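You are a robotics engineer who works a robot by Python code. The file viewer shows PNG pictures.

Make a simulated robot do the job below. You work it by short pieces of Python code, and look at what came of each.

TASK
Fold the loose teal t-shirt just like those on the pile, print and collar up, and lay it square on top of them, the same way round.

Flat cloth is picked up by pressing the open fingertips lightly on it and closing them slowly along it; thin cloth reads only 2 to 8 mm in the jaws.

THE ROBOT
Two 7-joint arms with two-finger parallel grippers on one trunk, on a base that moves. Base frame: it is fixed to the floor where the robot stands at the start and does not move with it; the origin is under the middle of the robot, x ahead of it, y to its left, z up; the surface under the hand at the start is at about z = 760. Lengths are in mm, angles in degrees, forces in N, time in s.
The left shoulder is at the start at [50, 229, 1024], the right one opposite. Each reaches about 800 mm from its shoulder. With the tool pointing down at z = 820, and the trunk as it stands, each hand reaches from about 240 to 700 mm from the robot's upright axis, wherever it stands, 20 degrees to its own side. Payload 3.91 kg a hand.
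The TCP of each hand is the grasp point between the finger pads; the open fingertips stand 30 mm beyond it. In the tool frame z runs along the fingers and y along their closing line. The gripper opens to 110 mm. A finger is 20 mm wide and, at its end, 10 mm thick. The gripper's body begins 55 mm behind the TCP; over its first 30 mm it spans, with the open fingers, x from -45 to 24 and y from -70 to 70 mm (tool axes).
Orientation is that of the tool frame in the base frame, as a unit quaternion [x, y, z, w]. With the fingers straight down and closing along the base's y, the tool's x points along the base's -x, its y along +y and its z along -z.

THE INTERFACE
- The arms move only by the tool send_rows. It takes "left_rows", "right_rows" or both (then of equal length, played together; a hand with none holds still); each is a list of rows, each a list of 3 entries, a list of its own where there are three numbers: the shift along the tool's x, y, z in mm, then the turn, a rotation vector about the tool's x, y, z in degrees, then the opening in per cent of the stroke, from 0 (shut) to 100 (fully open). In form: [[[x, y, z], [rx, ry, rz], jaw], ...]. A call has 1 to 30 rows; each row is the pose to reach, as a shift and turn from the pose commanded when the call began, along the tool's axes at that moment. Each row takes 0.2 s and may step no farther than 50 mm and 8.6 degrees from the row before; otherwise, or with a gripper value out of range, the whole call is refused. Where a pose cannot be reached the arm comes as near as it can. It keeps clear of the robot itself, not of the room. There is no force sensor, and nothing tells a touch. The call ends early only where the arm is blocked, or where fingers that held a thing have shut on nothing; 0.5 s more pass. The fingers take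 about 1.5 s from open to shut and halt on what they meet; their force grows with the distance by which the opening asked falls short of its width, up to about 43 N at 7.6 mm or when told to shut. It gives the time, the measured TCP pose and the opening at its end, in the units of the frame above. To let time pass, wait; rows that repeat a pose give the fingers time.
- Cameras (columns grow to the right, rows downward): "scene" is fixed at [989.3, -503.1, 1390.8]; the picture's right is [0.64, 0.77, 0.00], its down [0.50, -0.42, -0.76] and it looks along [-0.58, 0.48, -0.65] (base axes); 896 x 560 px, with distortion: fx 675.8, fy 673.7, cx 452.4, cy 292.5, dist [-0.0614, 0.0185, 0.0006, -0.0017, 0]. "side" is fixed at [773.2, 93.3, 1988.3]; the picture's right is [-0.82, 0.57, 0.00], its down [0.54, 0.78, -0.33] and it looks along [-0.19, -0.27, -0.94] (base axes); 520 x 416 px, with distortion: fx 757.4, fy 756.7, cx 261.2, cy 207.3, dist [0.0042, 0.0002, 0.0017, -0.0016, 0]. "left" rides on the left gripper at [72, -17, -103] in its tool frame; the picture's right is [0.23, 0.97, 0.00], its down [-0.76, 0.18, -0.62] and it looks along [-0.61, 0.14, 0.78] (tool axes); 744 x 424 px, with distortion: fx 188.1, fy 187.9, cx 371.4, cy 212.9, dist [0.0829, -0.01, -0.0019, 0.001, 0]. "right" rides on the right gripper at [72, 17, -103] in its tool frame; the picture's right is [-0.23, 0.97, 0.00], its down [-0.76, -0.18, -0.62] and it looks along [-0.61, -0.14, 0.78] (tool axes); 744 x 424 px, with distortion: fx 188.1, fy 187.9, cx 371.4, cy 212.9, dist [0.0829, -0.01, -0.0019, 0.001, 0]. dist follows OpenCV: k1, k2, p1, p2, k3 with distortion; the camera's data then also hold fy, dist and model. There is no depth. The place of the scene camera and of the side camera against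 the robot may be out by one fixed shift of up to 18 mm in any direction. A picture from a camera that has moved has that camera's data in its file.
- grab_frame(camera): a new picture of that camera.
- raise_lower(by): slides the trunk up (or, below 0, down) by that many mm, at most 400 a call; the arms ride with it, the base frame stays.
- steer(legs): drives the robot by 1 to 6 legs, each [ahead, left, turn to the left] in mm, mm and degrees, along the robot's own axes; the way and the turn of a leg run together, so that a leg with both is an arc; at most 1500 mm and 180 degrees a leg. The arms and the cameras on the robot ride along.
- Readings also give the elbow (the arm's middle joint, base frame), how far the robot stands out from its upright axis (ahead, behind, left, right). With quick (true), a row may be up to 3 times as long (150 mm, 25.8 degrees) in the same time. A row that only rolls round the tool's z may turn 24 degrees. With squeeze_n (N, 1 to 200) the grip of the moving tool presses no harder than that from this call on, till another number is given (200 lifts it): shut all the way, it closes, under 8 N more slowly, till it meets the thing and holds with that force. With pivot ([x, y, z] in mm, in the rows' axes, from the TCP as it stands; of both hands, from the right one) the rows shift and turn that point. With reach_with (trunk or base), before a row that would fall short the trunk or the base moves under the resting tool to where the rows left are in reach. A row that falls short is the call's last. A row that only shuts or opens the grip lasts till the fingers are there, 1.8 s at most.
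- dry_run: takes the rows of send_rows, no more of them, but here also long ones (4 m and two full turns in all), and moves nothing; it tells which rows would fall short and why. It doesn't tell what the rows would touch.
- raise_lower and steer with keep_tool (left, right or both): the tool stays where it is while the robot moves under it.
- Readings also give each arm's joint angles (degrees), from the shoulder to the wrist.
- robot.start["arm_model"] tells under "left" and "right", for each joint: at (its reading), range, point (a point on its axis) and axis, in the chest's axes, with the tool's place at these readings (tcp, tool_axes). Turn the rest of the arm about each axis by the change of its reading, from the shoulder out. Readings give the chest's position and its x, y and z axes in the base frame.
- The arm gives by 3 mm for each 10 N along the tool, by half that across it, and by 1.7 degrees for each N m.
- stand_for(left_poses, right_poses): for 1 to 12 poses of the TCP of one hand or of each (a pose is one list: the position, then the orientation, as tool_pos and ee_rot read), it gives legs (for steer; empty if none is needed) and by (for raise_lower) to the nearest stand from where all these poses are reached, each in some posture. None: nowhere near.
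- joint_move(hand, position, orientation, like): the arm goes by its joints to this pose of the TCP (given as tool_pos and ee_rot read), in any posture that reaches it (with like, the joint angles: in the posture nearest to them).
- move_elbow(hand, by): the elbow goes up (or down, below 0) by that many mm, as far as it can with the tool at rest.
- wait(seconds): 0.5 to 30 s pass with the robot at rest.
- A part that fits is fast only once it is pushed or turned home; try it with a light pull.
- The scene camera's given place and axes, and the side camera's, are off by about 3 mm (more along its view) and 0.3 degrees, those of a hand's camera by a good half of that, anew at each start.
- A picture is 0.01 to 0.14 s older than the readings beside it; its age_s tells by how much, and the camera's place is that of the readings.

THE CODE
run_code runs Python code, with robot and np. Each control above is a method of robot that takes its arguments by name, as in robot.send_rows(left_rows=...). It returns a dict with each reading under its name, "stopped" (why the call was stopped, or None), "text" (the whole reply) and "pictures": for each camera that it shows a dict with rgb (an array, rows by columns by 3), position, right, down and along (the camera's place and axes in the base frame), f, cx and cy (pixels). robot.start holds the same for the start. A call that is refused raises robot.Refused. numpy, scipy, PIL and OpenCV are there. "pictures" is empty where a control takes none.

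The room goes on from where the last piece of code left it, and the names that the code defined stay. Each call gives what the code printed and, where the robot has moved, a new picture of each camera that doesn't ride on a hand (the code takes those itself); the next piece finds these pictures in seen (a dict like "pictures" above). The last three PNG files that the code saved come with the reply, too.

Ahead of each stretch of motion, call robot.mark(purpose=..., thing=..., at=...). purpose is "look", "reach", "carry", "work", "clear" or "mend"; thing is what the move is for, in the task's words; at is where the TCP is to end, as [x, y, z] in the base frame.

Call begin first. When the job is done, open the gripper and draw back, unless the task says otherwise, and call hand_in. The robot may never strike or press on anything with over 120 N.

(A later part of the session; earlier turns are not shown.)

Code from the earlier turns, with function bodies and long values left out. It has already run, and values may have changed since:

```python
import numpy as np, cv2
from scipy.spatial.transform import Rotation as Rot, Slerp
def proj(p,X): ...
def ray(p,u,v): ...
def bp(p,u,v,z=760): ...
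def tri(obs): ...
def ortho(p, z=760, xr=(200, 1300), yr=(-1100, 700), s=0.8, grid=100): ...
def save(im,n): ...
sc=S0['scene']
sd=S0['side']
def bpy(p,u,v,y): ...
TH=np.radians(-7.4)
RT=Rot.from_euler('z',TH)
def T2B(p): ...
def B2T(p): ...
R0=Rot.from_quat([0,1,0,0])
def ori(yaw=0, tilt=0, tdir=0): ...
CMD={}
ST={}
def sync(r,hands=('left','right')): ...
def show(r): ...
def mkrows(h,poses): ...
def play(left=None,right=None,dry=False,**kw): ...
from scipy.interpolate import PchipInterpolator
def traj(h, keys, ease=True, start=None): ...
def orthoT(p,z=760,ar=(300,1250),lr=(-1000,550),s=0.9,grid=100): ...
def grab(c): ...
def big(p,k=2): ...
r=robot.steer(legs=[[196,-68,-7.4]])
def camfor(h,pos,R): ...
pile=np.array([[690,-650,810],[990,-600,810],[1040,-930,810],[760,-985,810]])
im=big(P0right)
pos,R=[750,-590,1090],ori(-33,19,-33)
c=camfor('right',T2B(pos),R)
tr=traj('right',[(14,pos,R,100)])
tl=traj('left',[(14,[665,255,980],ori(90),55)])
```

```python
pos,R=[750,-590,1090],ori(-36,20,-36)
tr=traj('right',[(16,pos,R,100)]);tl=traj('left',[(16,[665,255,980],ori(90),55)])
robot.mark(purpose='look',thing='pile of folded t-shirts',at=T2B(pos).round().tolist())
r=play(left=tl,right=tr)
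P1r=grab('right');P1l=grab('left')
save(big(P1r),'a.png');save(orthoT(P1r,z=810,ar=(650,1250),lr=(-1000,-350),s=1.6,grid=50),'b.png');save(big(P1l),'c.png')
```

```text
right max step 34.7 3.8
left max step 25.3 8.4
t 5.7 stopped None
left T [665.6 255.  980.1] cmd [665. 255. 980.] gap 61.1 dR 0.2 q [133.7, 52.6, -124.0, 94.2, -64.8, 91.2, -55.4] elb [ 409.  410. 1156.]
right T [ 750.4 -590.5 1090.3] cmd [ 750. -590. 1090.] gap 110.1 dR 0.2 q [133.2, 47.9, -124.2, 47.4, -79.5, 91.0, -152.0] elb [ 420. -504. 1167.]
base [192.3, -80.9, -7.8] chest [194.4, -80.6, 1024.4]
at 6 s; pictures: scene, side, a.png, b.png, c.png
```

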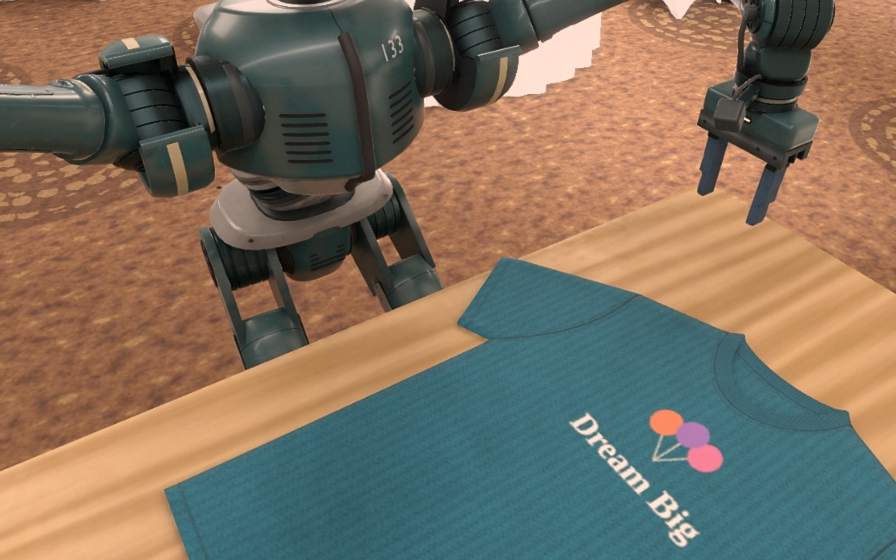

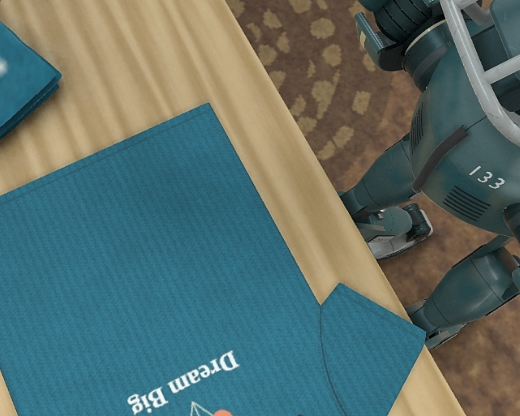

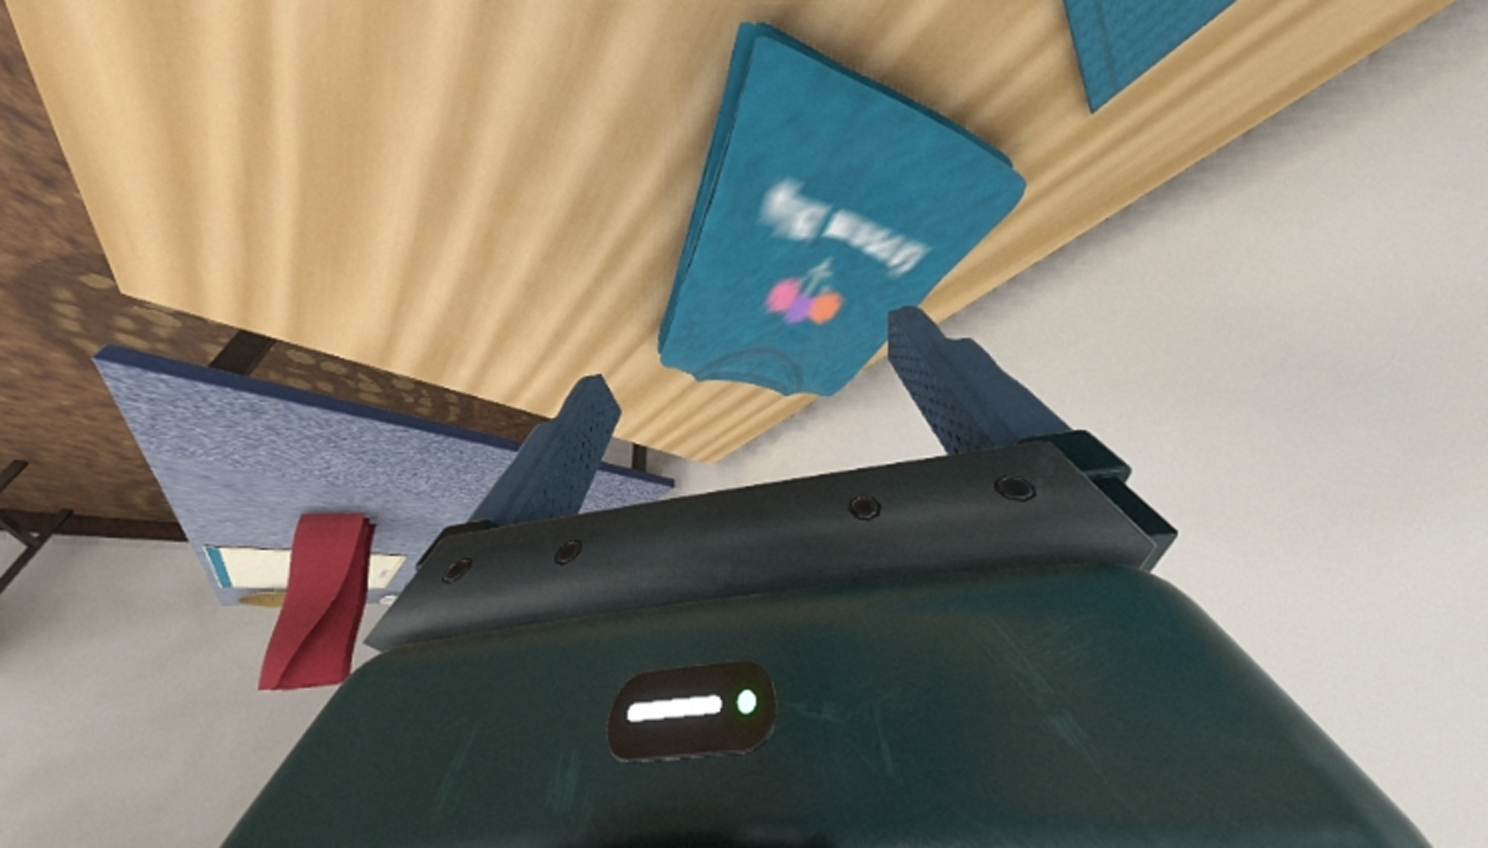

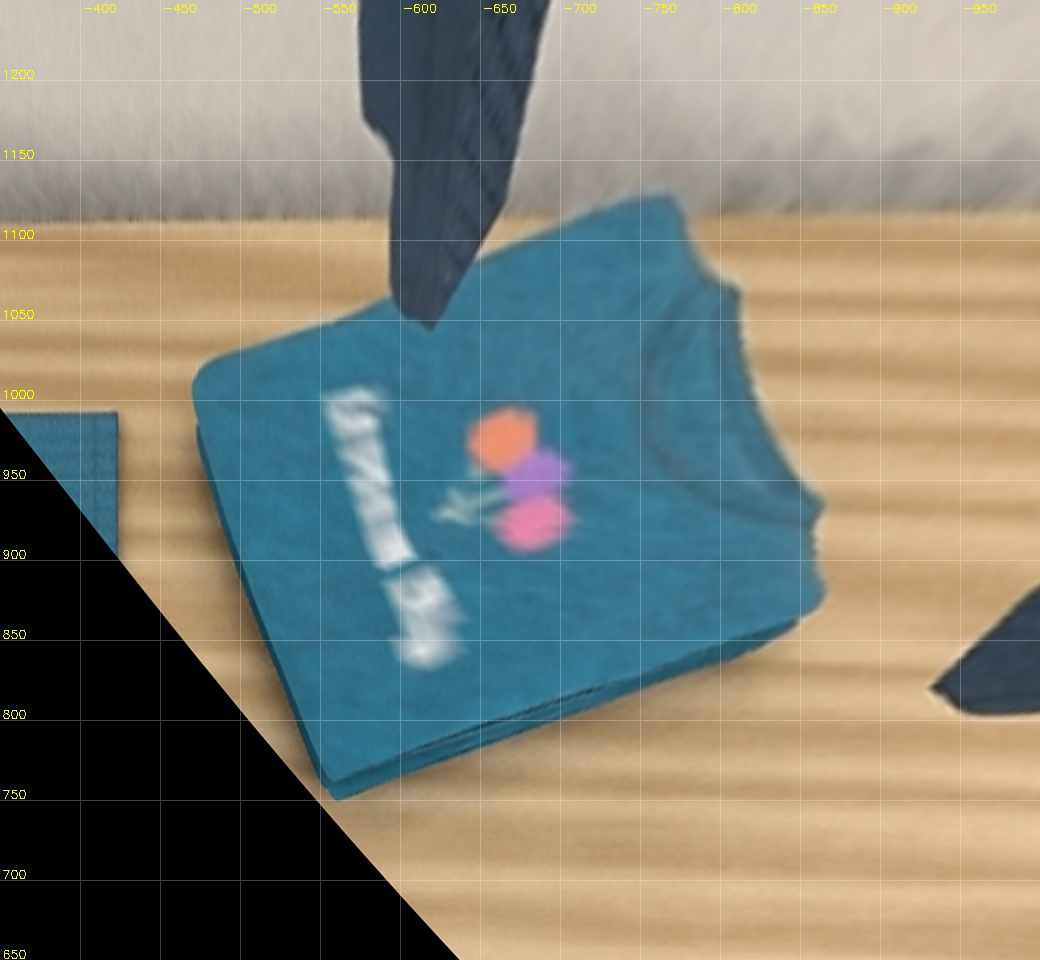

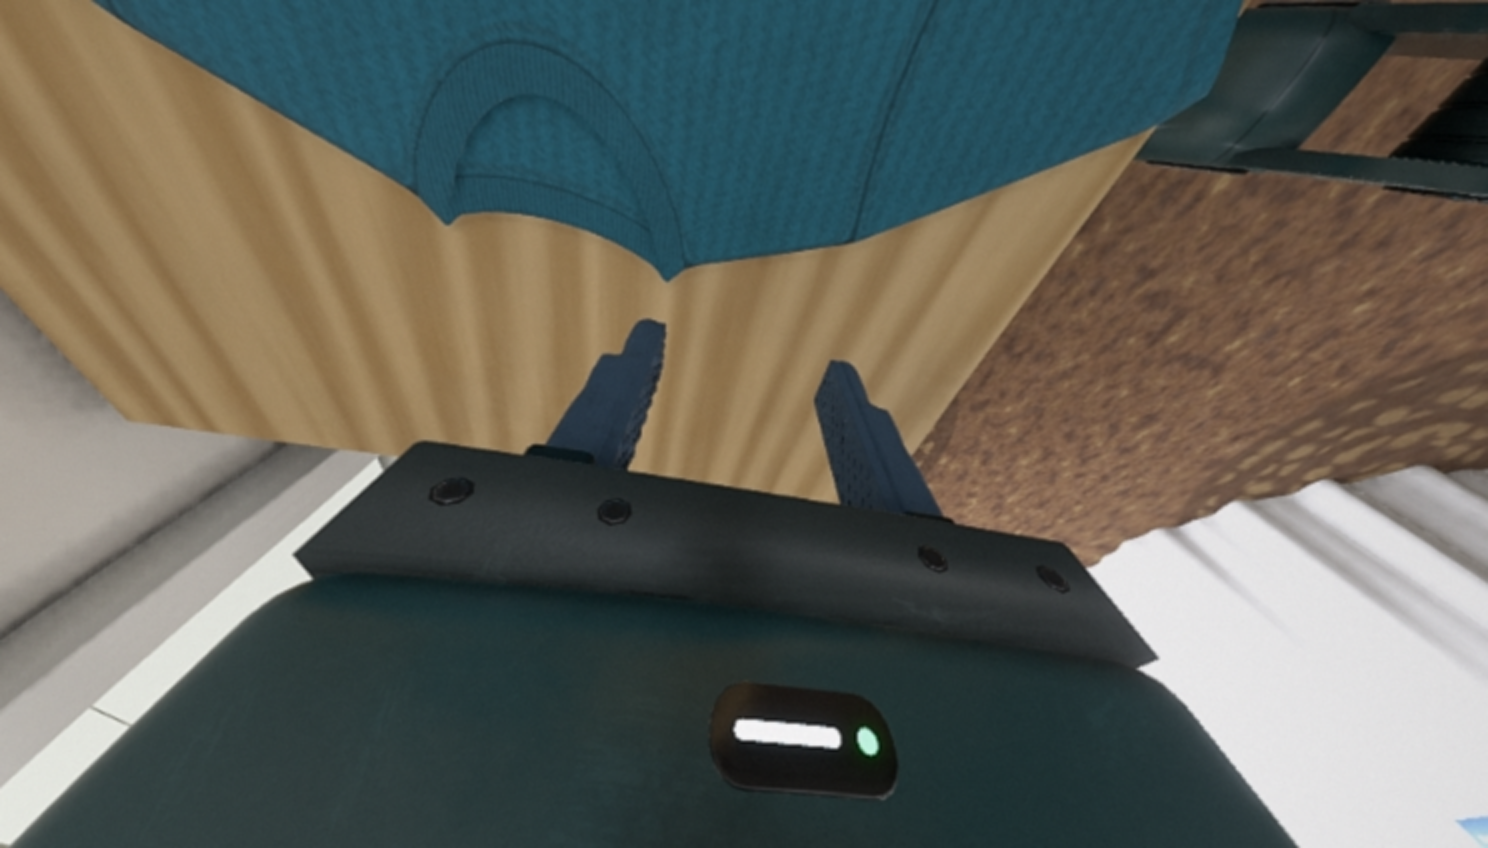

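```python
def crop(p,x0,y0,x1,y1,k): return cv2.resize(p['rgb'][y0:y1,x0:x1],None,fx=k,fy=k,interpolation=cv2.INTER_CUBIC)
save(crop(P1r,310,0,530,210,5),'a.png')
ims=[]
for z in (785,800,815):
    ims.append(np.vstack([orthoT(p,z=z,ar=(730,1080),lr=(-760,-440),s=1.5,grid=50) for p in (P1r,sd,P0left)]))
save(np.hstack(ims),'b.png')
save(crop(P0left,0,130,130,250,8),'c.png')
```

```text
at 6 s; pictures: a.png, b.png, c.png
```

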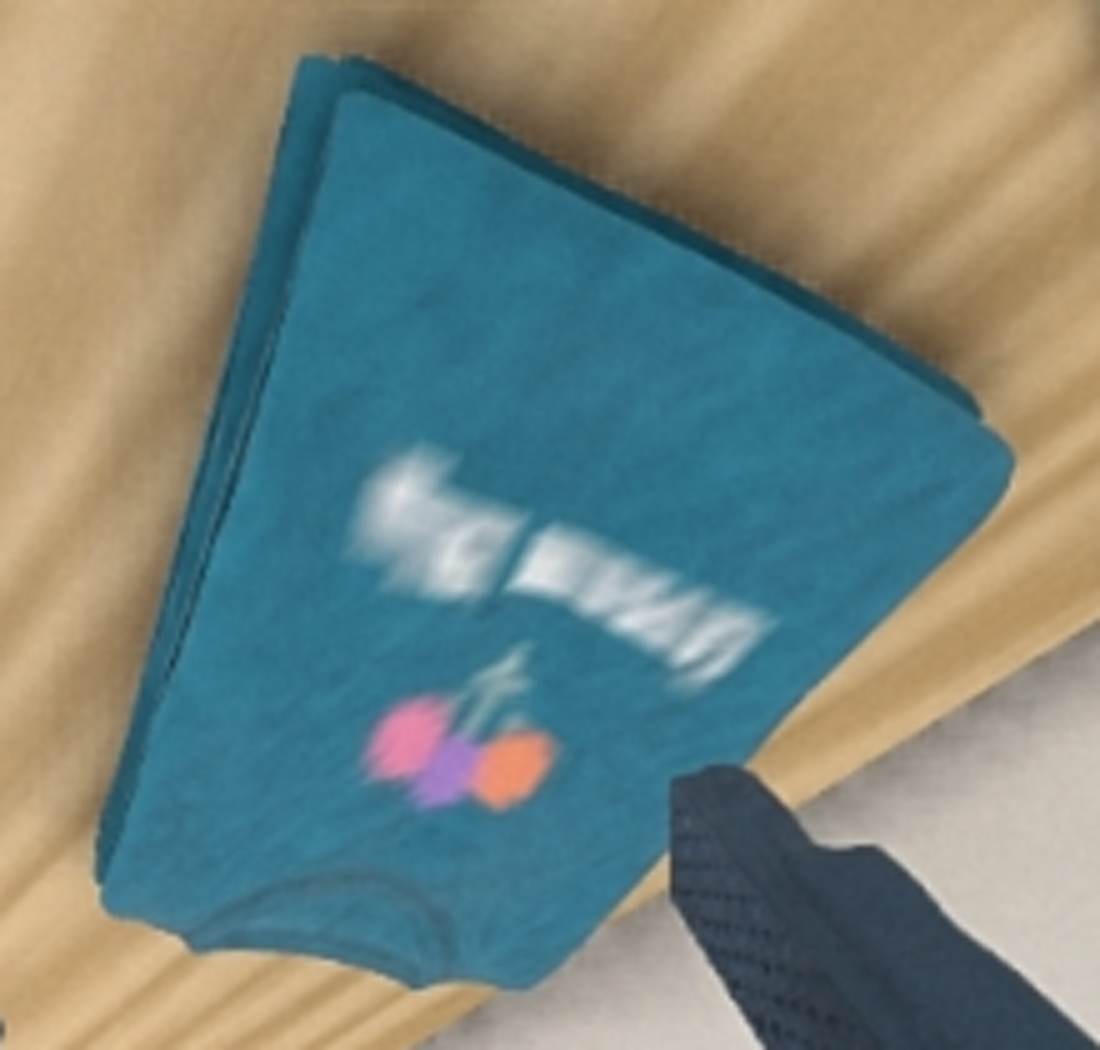

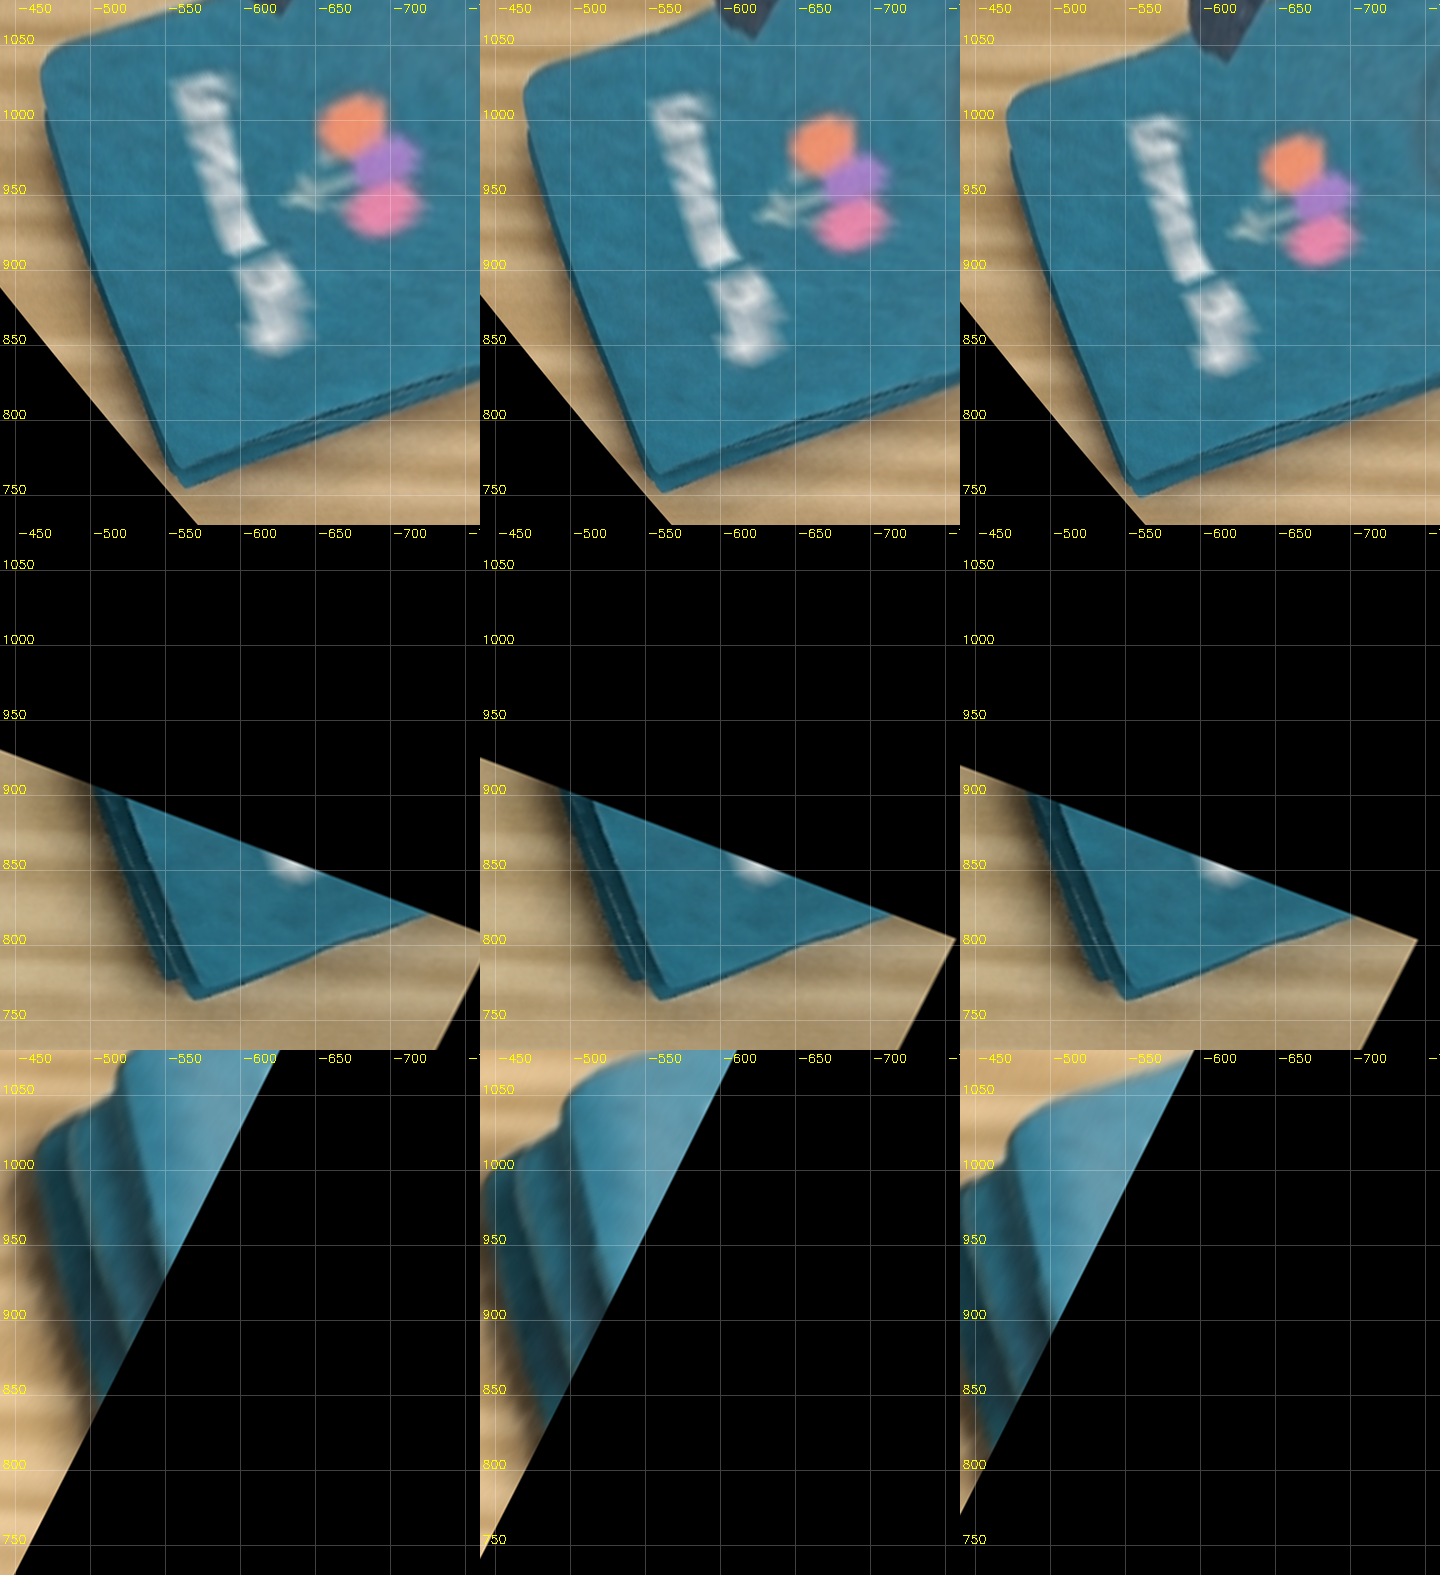

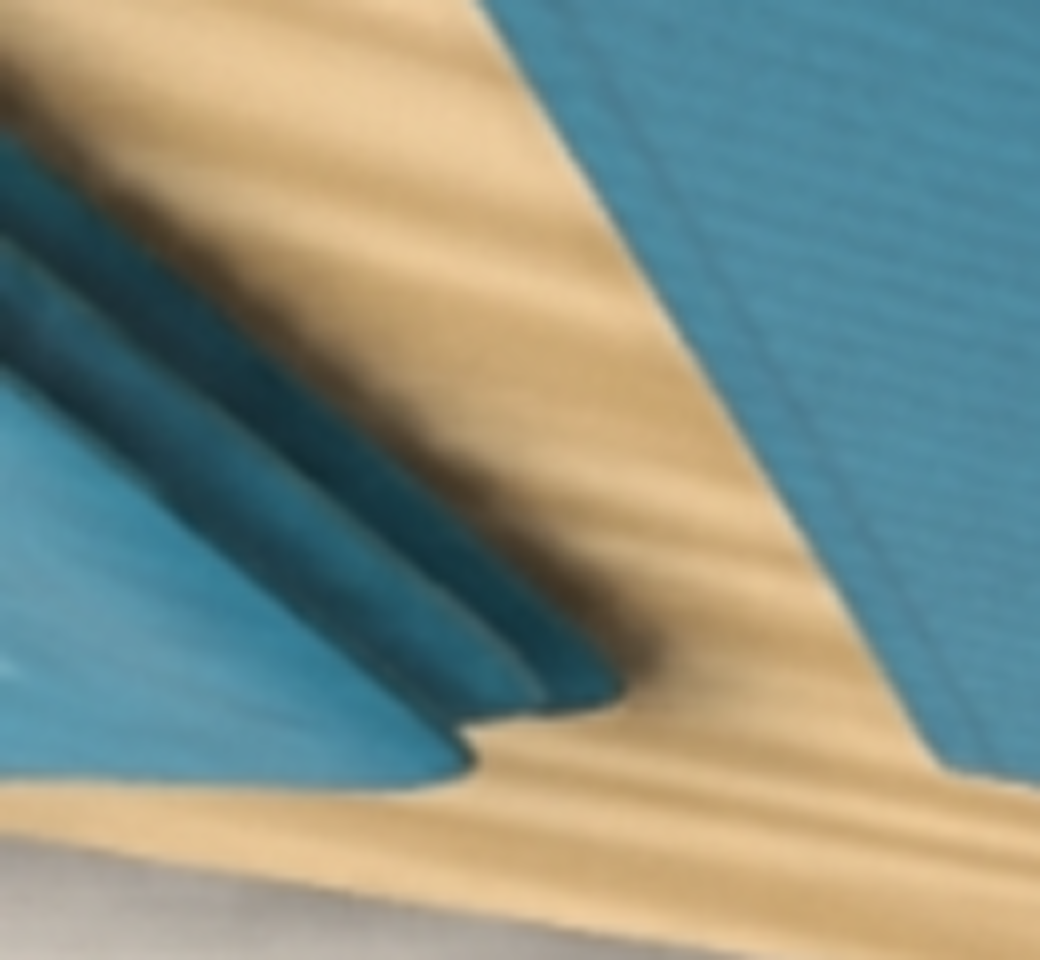

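```python
A=orthoT(P1l,z=761,ar=(400,1060),lr=(50,400),s=1.5,grid=50)
B=orthoT(P0left,z=761,ar=(400,1060),lr=(50,400),s=1.5,grid=50)
C=orthoT(sc,z=761,ar=(400,1060),lr=(50,400),s=1.5,grid=50)
save(np.hstack([A,B,C]),'a.png')
save(orthoT(seen['side'],z=761,ar=(380,1100),lr=(-600,300),s=1.4,grid=50),'b.png')
for n,(u,v) in dict(collar_near=(668,281),collar_far=(447,225),shoulder=(851,243),sleeve_tip=(1207,96)).items(): print(n,B2T(bp(P1l,u/2-.25,v/2-.25,761)).round(1))
print('hem_far',B2T(bp(P1r,1093/2-.25,112/2-.25,761)).round(1))
print(tri([(P1l,668/2-.25,281/2-.25),(P0left,797/2-.25,424/2-.25)]),tri([(P1r,1093/2-.25,112/2-.25),(P0left,236/2-.25,452/2-.25)]))
```

```text
collar_near [720.2 297.1 761. ]
collar_far [880.5 298.4 761. ]
shoulder [584.5 236.4 761. ]
sleeve_tip [409.9 120.6 761. ]
hem_far [1036.3 -409.3  761. ]
(array([750.65950564, 199.6204964 , 772.75538161]), [1.7, 1.7]) (array([ 975.42209082, -538.95211092,  769.88580746]), [6.5, 6.5])
at 6 s; pictures: a.png, b.png
```

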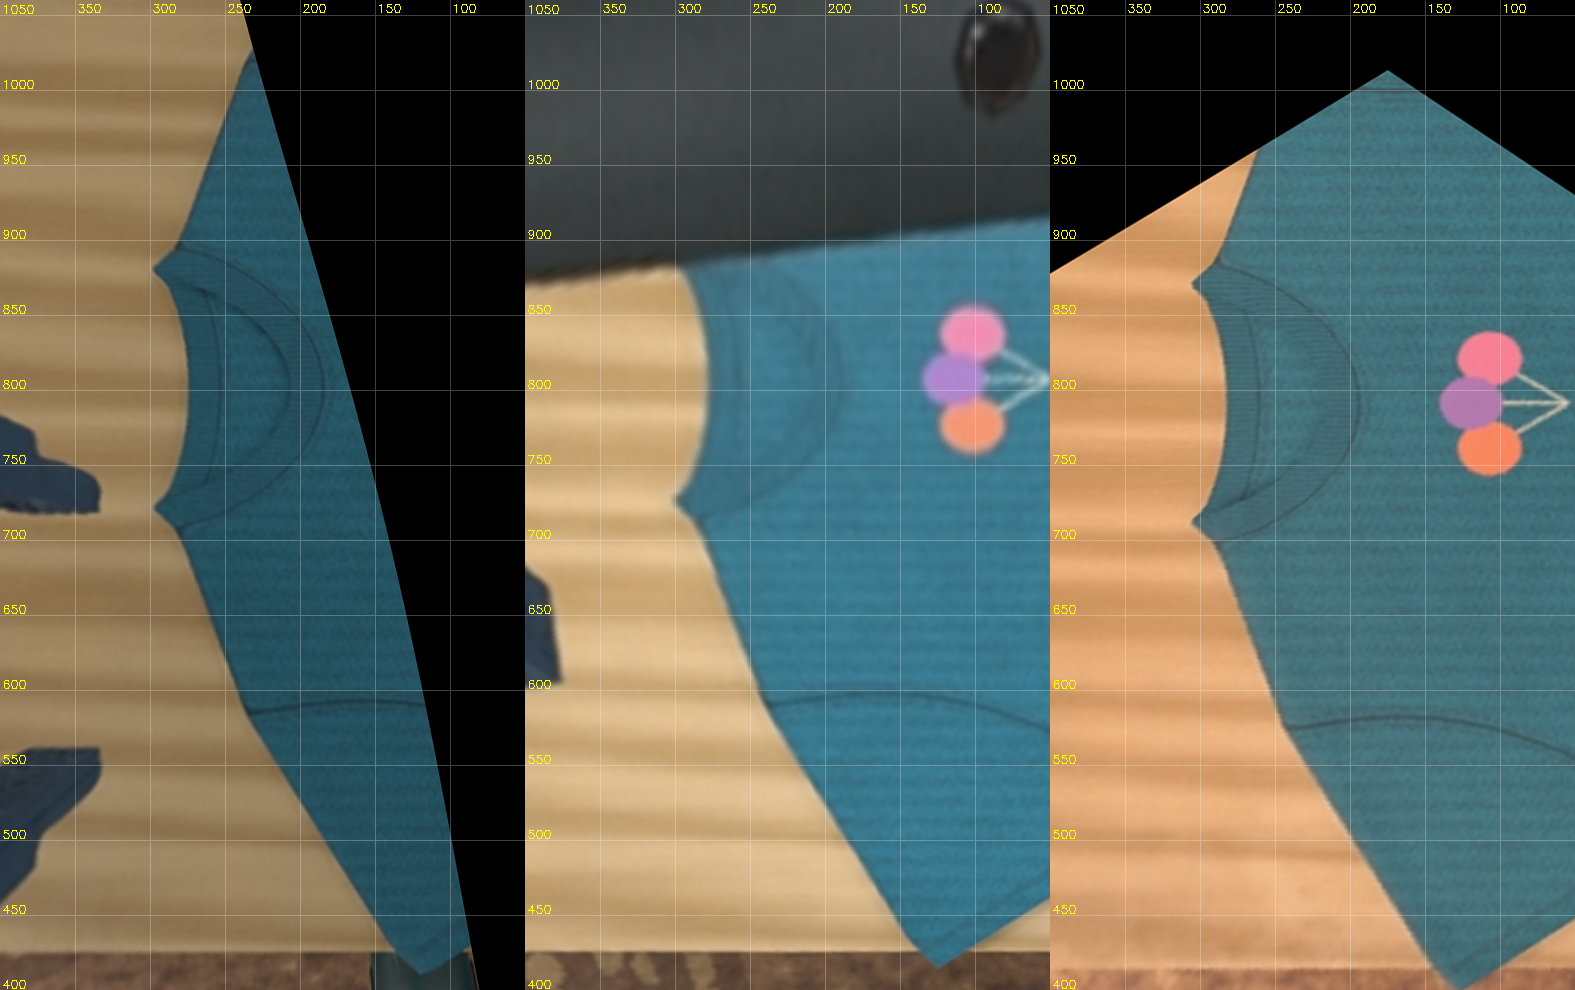

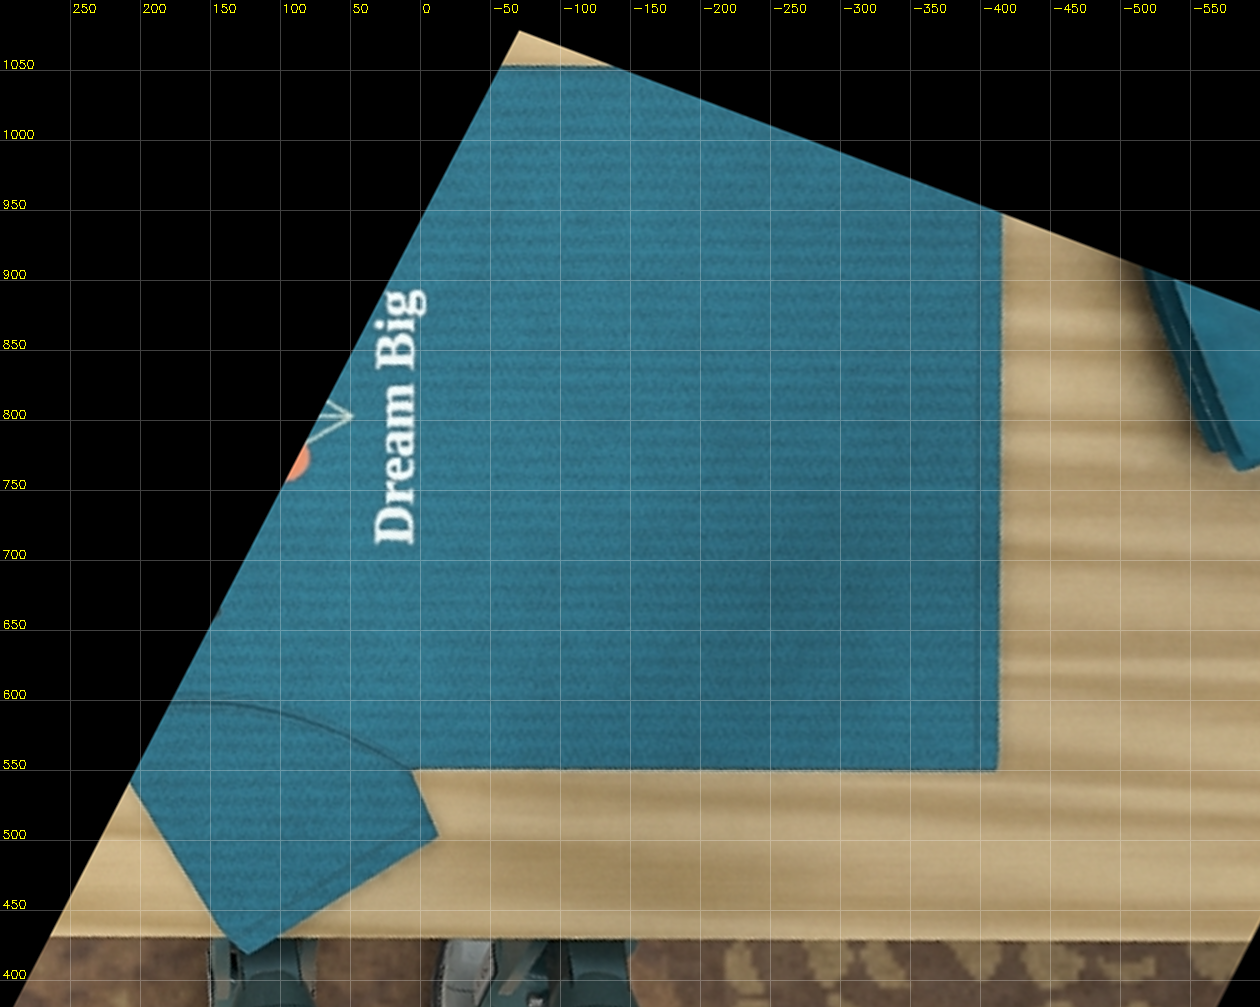

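```python
print(B2T(P1r['position']))
for n,(u,v) in dict(near0=(6,2),nearcorner=(120,292),farcorner=(712,462),far1=(1000,268),far2=(1450,3),hemA=(1063,2),hemB=(1232,2)).items(): print(n,B2T(bp(P1r,u/2-.25,v/2-.25,760)).round(1))
print('P0left')
for n,(u,v) in dict(nearleft=(1147,285),near1=(585,2),left1=(980,440),far0=(2,470),far1=(270,513)).items(): print(n,B2T(bp(P0left,u/2-.25,v/2-.25,760)).round(1))
print('P1l')
for n,(u,v) in dict(near1=(1150,135),near2=(915,452),farleft=(126,420),far1=(2,292)).items(): print(n,B2T(bp(P1l,u/2-.25,v/2-.25,760)).round(1))
save(orthoT(P1r,z=760,ar=(350,1300),lr=(-1300,-100),s=1,grid=50),'a.png')
```

```text
[ 676.22225238 -514.69234051 1162.5       ]
near0 [ 417.3 -872.5  760. ]
nearcorner [  414.6 -1158.8   760. ]
farcorner [ 1176.2 -1138.3   760. ]
far1 [1147.4 -513.6  760. ]
far2 [1170.7 -225.1  760. ]
hemA [ 935.3 -410.4  760. ]
hemB [1035.8 -331.7  760. ]
P0left
nearleft [427.4 561.9 760. ]
near1 [425.9 -21.3 760. ]
left1 [660.2 564.5 760. ]
far0 [1208.3 -713.   760. ]
far1 [1208.8 -428.2  760. ]
P1l
near1 [424.7 141.5 760. ]
near2 [423.4 425.1 760. ]
farleft [1203.7  563.7  760. ]
far1 [1204.5  437.5  760. ]
at 6 s; pictures: a.png
```

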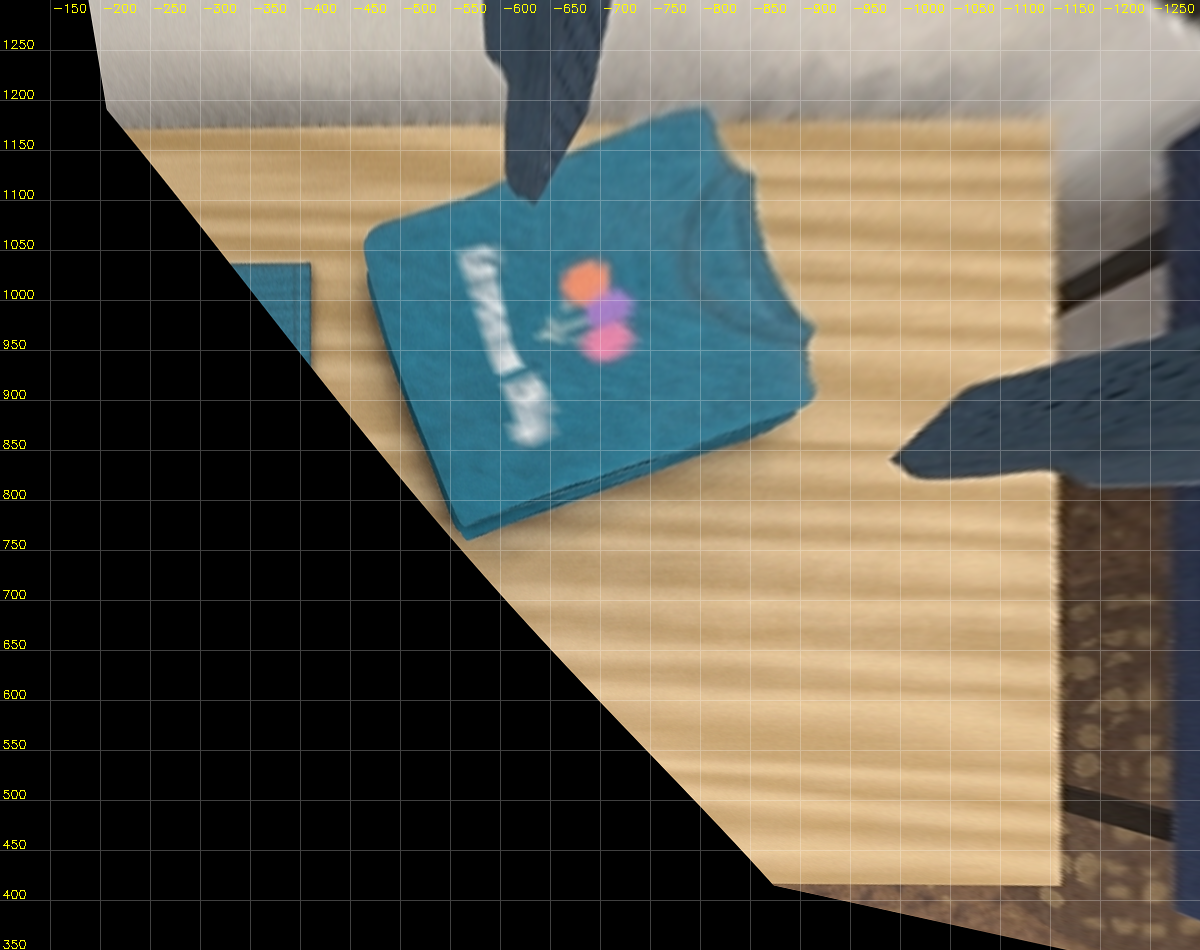

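```python
from scipy.optimize import least_squares
def adj(p,x):
    c=dict(p);D=Rot.from_rotvec(np.radians(x[:3]));c['position']=p['position']+x[3:6]
    for k in('right','down','along'):c[k]=D.apply(p[k])
    return c
def edgepts(p,z,ar,lr,axis,n=8):
    # strongest edge across 'axis' within a window of the ortho picture -> pixel coords
    s=2;im=orthoT(p,z=z,ar=ar,lr=lr,s=s,grid=0).astype(float)
    f=cv2.GaussianBlur(im[...,0]-im[...,2],(0,0),2)
    out=[]
    if axis=='a':
        for c in np.array_split(np.arange(f.shape[1]),n):
            g=np.abs(np.gradient(f[:,c].mean(1)));i=g[3:-3].argmax()+3
            out.append([ar[1]-i/s,lr[1]-c.mean()/s,z])
    else:
        for c in np.array_split(np.arange(f.shape[0]),n):
            g=np.abs(np.gradient(f[c].mean(0)));j=g[3:-3].argmax()+3
            out.append([ar[1]-c.mean()/s,lr[1]-j/s,z])
    out=np.array(out);u,v=proj(p,T2B(out));return np.c_[u,v],out
E={}
E['near']=edgepts(P1r,760,(400,440),(-1140,-900),'a')
E['far1']=edgepts(P1r,760,(1150,1195),(-580,-260),'a')
E['far2']=edgepts(P1r,760,(1150,1200),(-1120,-860),'a')
E['side']=edgepts(P1r,760,(1020,1050),(-400,-350),'a',3)
E['hem']=edgepts(P1r,760,(960,1025),(-425,-395),'l',3)
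E['end']=edgepts(P1r,760,(430,780),(-1180,-1140),'l')
for k in E: print(k,E[k][1][:,:2].round(1).tolist())
def res(x):
    c=adj(P1r,x);f=lambda k:np.array([B2T(bp(c,u,v,760)) for u,v in E[k][0]])
    e=f('end')[:,1]
    return np.r_[(f('near')[:,0]-426)/2,(f('far1')[:,0]-1205)/5,(f('far2')[:,0]-1205)/6,(f('side')[:,0]-1051)/1.5,(f('hem')[:,1]+414)/1.5,(e-e.mean())/2,x[:3]/1.0,x[3:]/4]
s=least_squares(res,np.zeros(6));print(s.x.round(2),np.round(s.fun,1))
P1rc=adj(P1r,s.x)
ims=[]
for z in (805,815):
    ims.append(np.vstack([orthoT(p,z=z,ar=(730,1200),lr=(-900,-440),s=1.5,grid=50) for p in (P1rc,sd)]))
save(np.hstack(ims),'b.png')
```

```text
near [[416.5, -914.8], [416.0, -944.8], [416.0, -974.8], [416.0, -1004.8], [415.5, -1034.8], [415.5, -1064.8], [415.5, -1094.8], [415.0, -1124.8]]
far1 [[1171.5, -279.8], [1172.0, -319.8], [1172.5, -359.8], [1173.0, -399.8], [1173.5, -439.8], [1174.0, -479.8], [1174.5, -519.8], [1175.0, -559.8]]
far2 [[1178.0, -876.0], [1178.5, -908.5], [1178.0, -941.0], [1179.0, -973.5], [1180.0, -1006.0], [1181.5, -1038.5], [1179.5, -1071.0], [1181.0, -1103.5]]
side [[1037.0, -358.2], [1037.0, -375.0], [1037.0, -391.5]]
hem [[1014.2, -410.5], [992.5, -410.5], [971.0, -410.5]]
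end [[758.2, -1157.0], [714.2, -1157.5], [670.2, -1158.5], [626.2, -1159.0], [582.5, -1159.0], [539.0, -1159.5], [495.5, -1160.5], [452.0, -1160.5]]
[-0.   -1.17  0.4  -3.9  -8.99  4.69] [-0.1 -0.2 -0.1  0.  -0.1  0.   0.2  0.1 -2.  -1.9 -1.8 -1.6 -1.5 -1.3
 -1.2 -1.1 -0.1 -0.  -0.1  0.1  0.3  0.6  0.3  0.5  1.2  1.3  1.3  0.5
  0.3  0.1 -1.  -0.7 -0.6 -0.3  0.3  0.6  0.6  1.1 -0.  -1.2  0.4 -1.
 -2.2  1.2]
at 6 s; pictures: b.png
```

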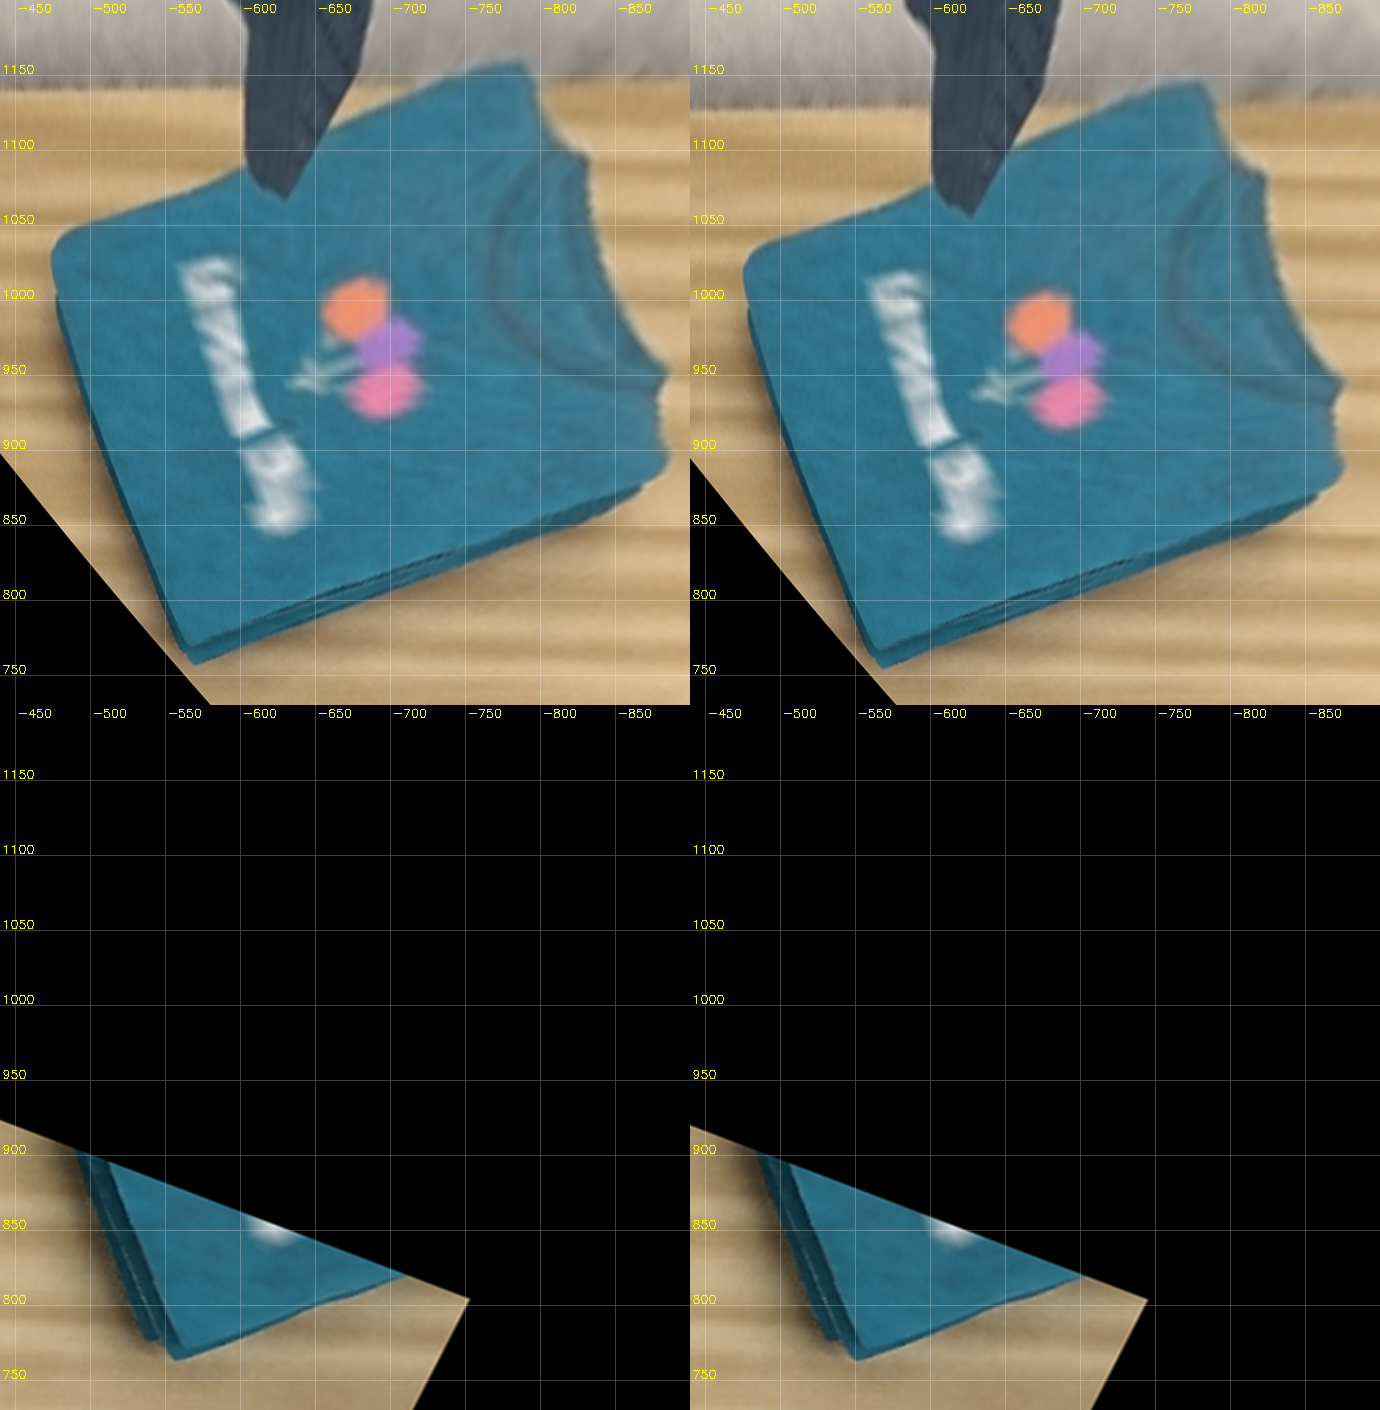

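```python
LL,LR=237,-397
def pr(a,z,tilt=0,j=50,dl=0,dz=0,da=0): return (T2B([a+da,LL+dl,z+dz]),ori(90,tilt,0),j),(T2B([a+da,LR-dl,z+dz]),ori(-90,tilt,0),j)
def drypairs(ps): return play(left=[p[0] for p in ps],right=[p[1] for p in ps],dry=True)
d=drypairs([pr(653,830),pr(653,788),pr(560,950),pr(500,1075),pr(450,1075),pr(400,1075)])
d=drypairs([pr(653,830),pr(653,788),pr(560,950),pr(500,1075,15),pr(450,1075,20),pr(400,1075,25)])
d=drypairs([pr(653,830),pr(750,900),pr(790,800,0),pr(800,800,-10),pr(800,800,-20)])
```

```text
left hand would fall short: row 6 (row 6: joint 1, 6 at its end (1 is at the shoulder); short by 10.0 mm and 0.0 degrees; another posture of the arm reaches the last pose; with reach_with the robot looks for a place from which the rows are in reach)
right hand would fall short: row 5, 6 (row 5: joint 1, 6 at its end (1 is at the shoulder); short by 29.0 mm and 0.0 degrees; another posture of the arm reaches the last pose; with reach_with the robot looks for a place from which the rows are in reach)
right hand would fall short: row 5, 6 (row 5: joint 1, 6 at its end (1 is at the shoulder); short by 6.0 mm and 0.0 degrees; another posture of the arm reaches the last pose; with reach_with the robot looks for a place from which the rows are in reach)
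right hand would fall short: row 5 (row 5: the arm is stretched; short by 0.0 mm and 4.0 degrees; no clear posture reaches the last pose from here; it does with the base 100.0 mm ahead and 0.0 to the left; it does with the tool turned by [-4.0, -30.0, 0.0] degrees about the base axes; with reach_with the robot looks for a place from which the rows are in reach)
at 6 s; pictures: scene, side
```

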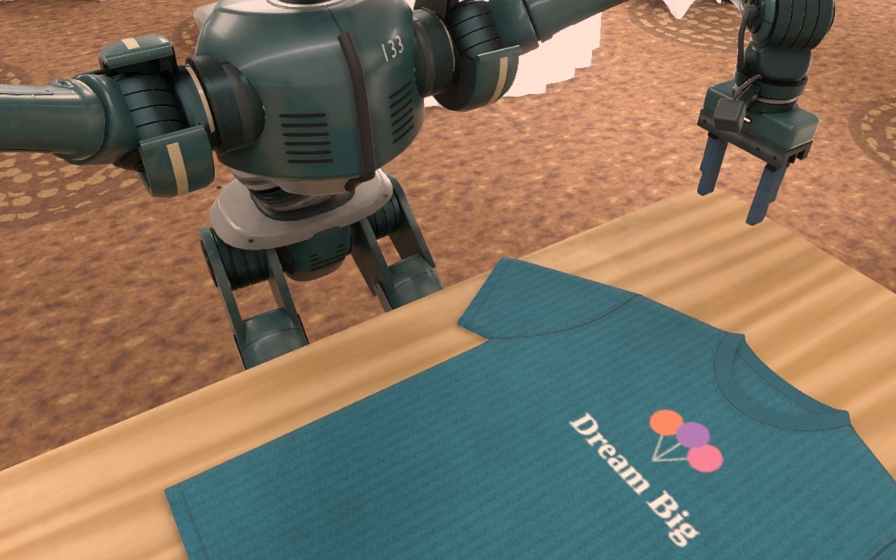

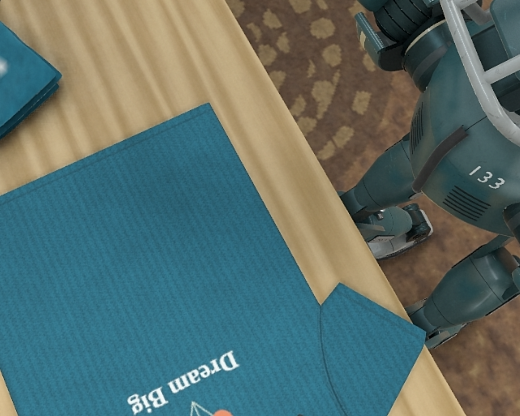

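```python
robot.mark(purpose='reach',thing='loose teal t-shirt, near fold line at shoulder and hem',at=T2B([653,LR,790]).round().tolist())
tl=traj('left',[(14,[653,LL,825],ori(90),50)])
tr=traj('right',[(9,[672,-435,900],ori(-80,4,-36),55),(14,[653,LR,825],ori(-90),50)])
r=play(left=tl,right=tr)
P2r=grab('right');P2l=grab('left')
save(big(P2r),'a.png');save(big(P2l),'b.png')
save(np.hstack([orthoT(P2l,z=761,ar=(480,920),lr=(130,380),s=2,grid=50),orthoT(P2r,z=761,ar=(480,920),lr=(-600,-300),s=2,grid=50)]),'c.png')
```

```text
left max step 16.7 0.0
right max step 38.6 7.1
t 9.0 stopped None
left T [653.8 236.7 824.3] cmd [653. 237. 825.] gap 55.0 dR 0.3 q [113.8, 56.3, -122.7, 104.4, -80.1, 75.0, -46.5] elb [ 429.  422. 1090.]
right T [ 653.6 -397.6  825.5] cmd [ 653. -397.  825.] gap 54.4 dR 0.2 q [113.9, 61.8, -122.6, 101.5, -81.3, 77.0, -55.0] elb [ 402. -550. 1080.]
base [192.3, -80.9, -7.8] chest [194.4, -80.6, 1024.3]
at 9 s; pictures: scene, side, a.png, b.png, c.png
```

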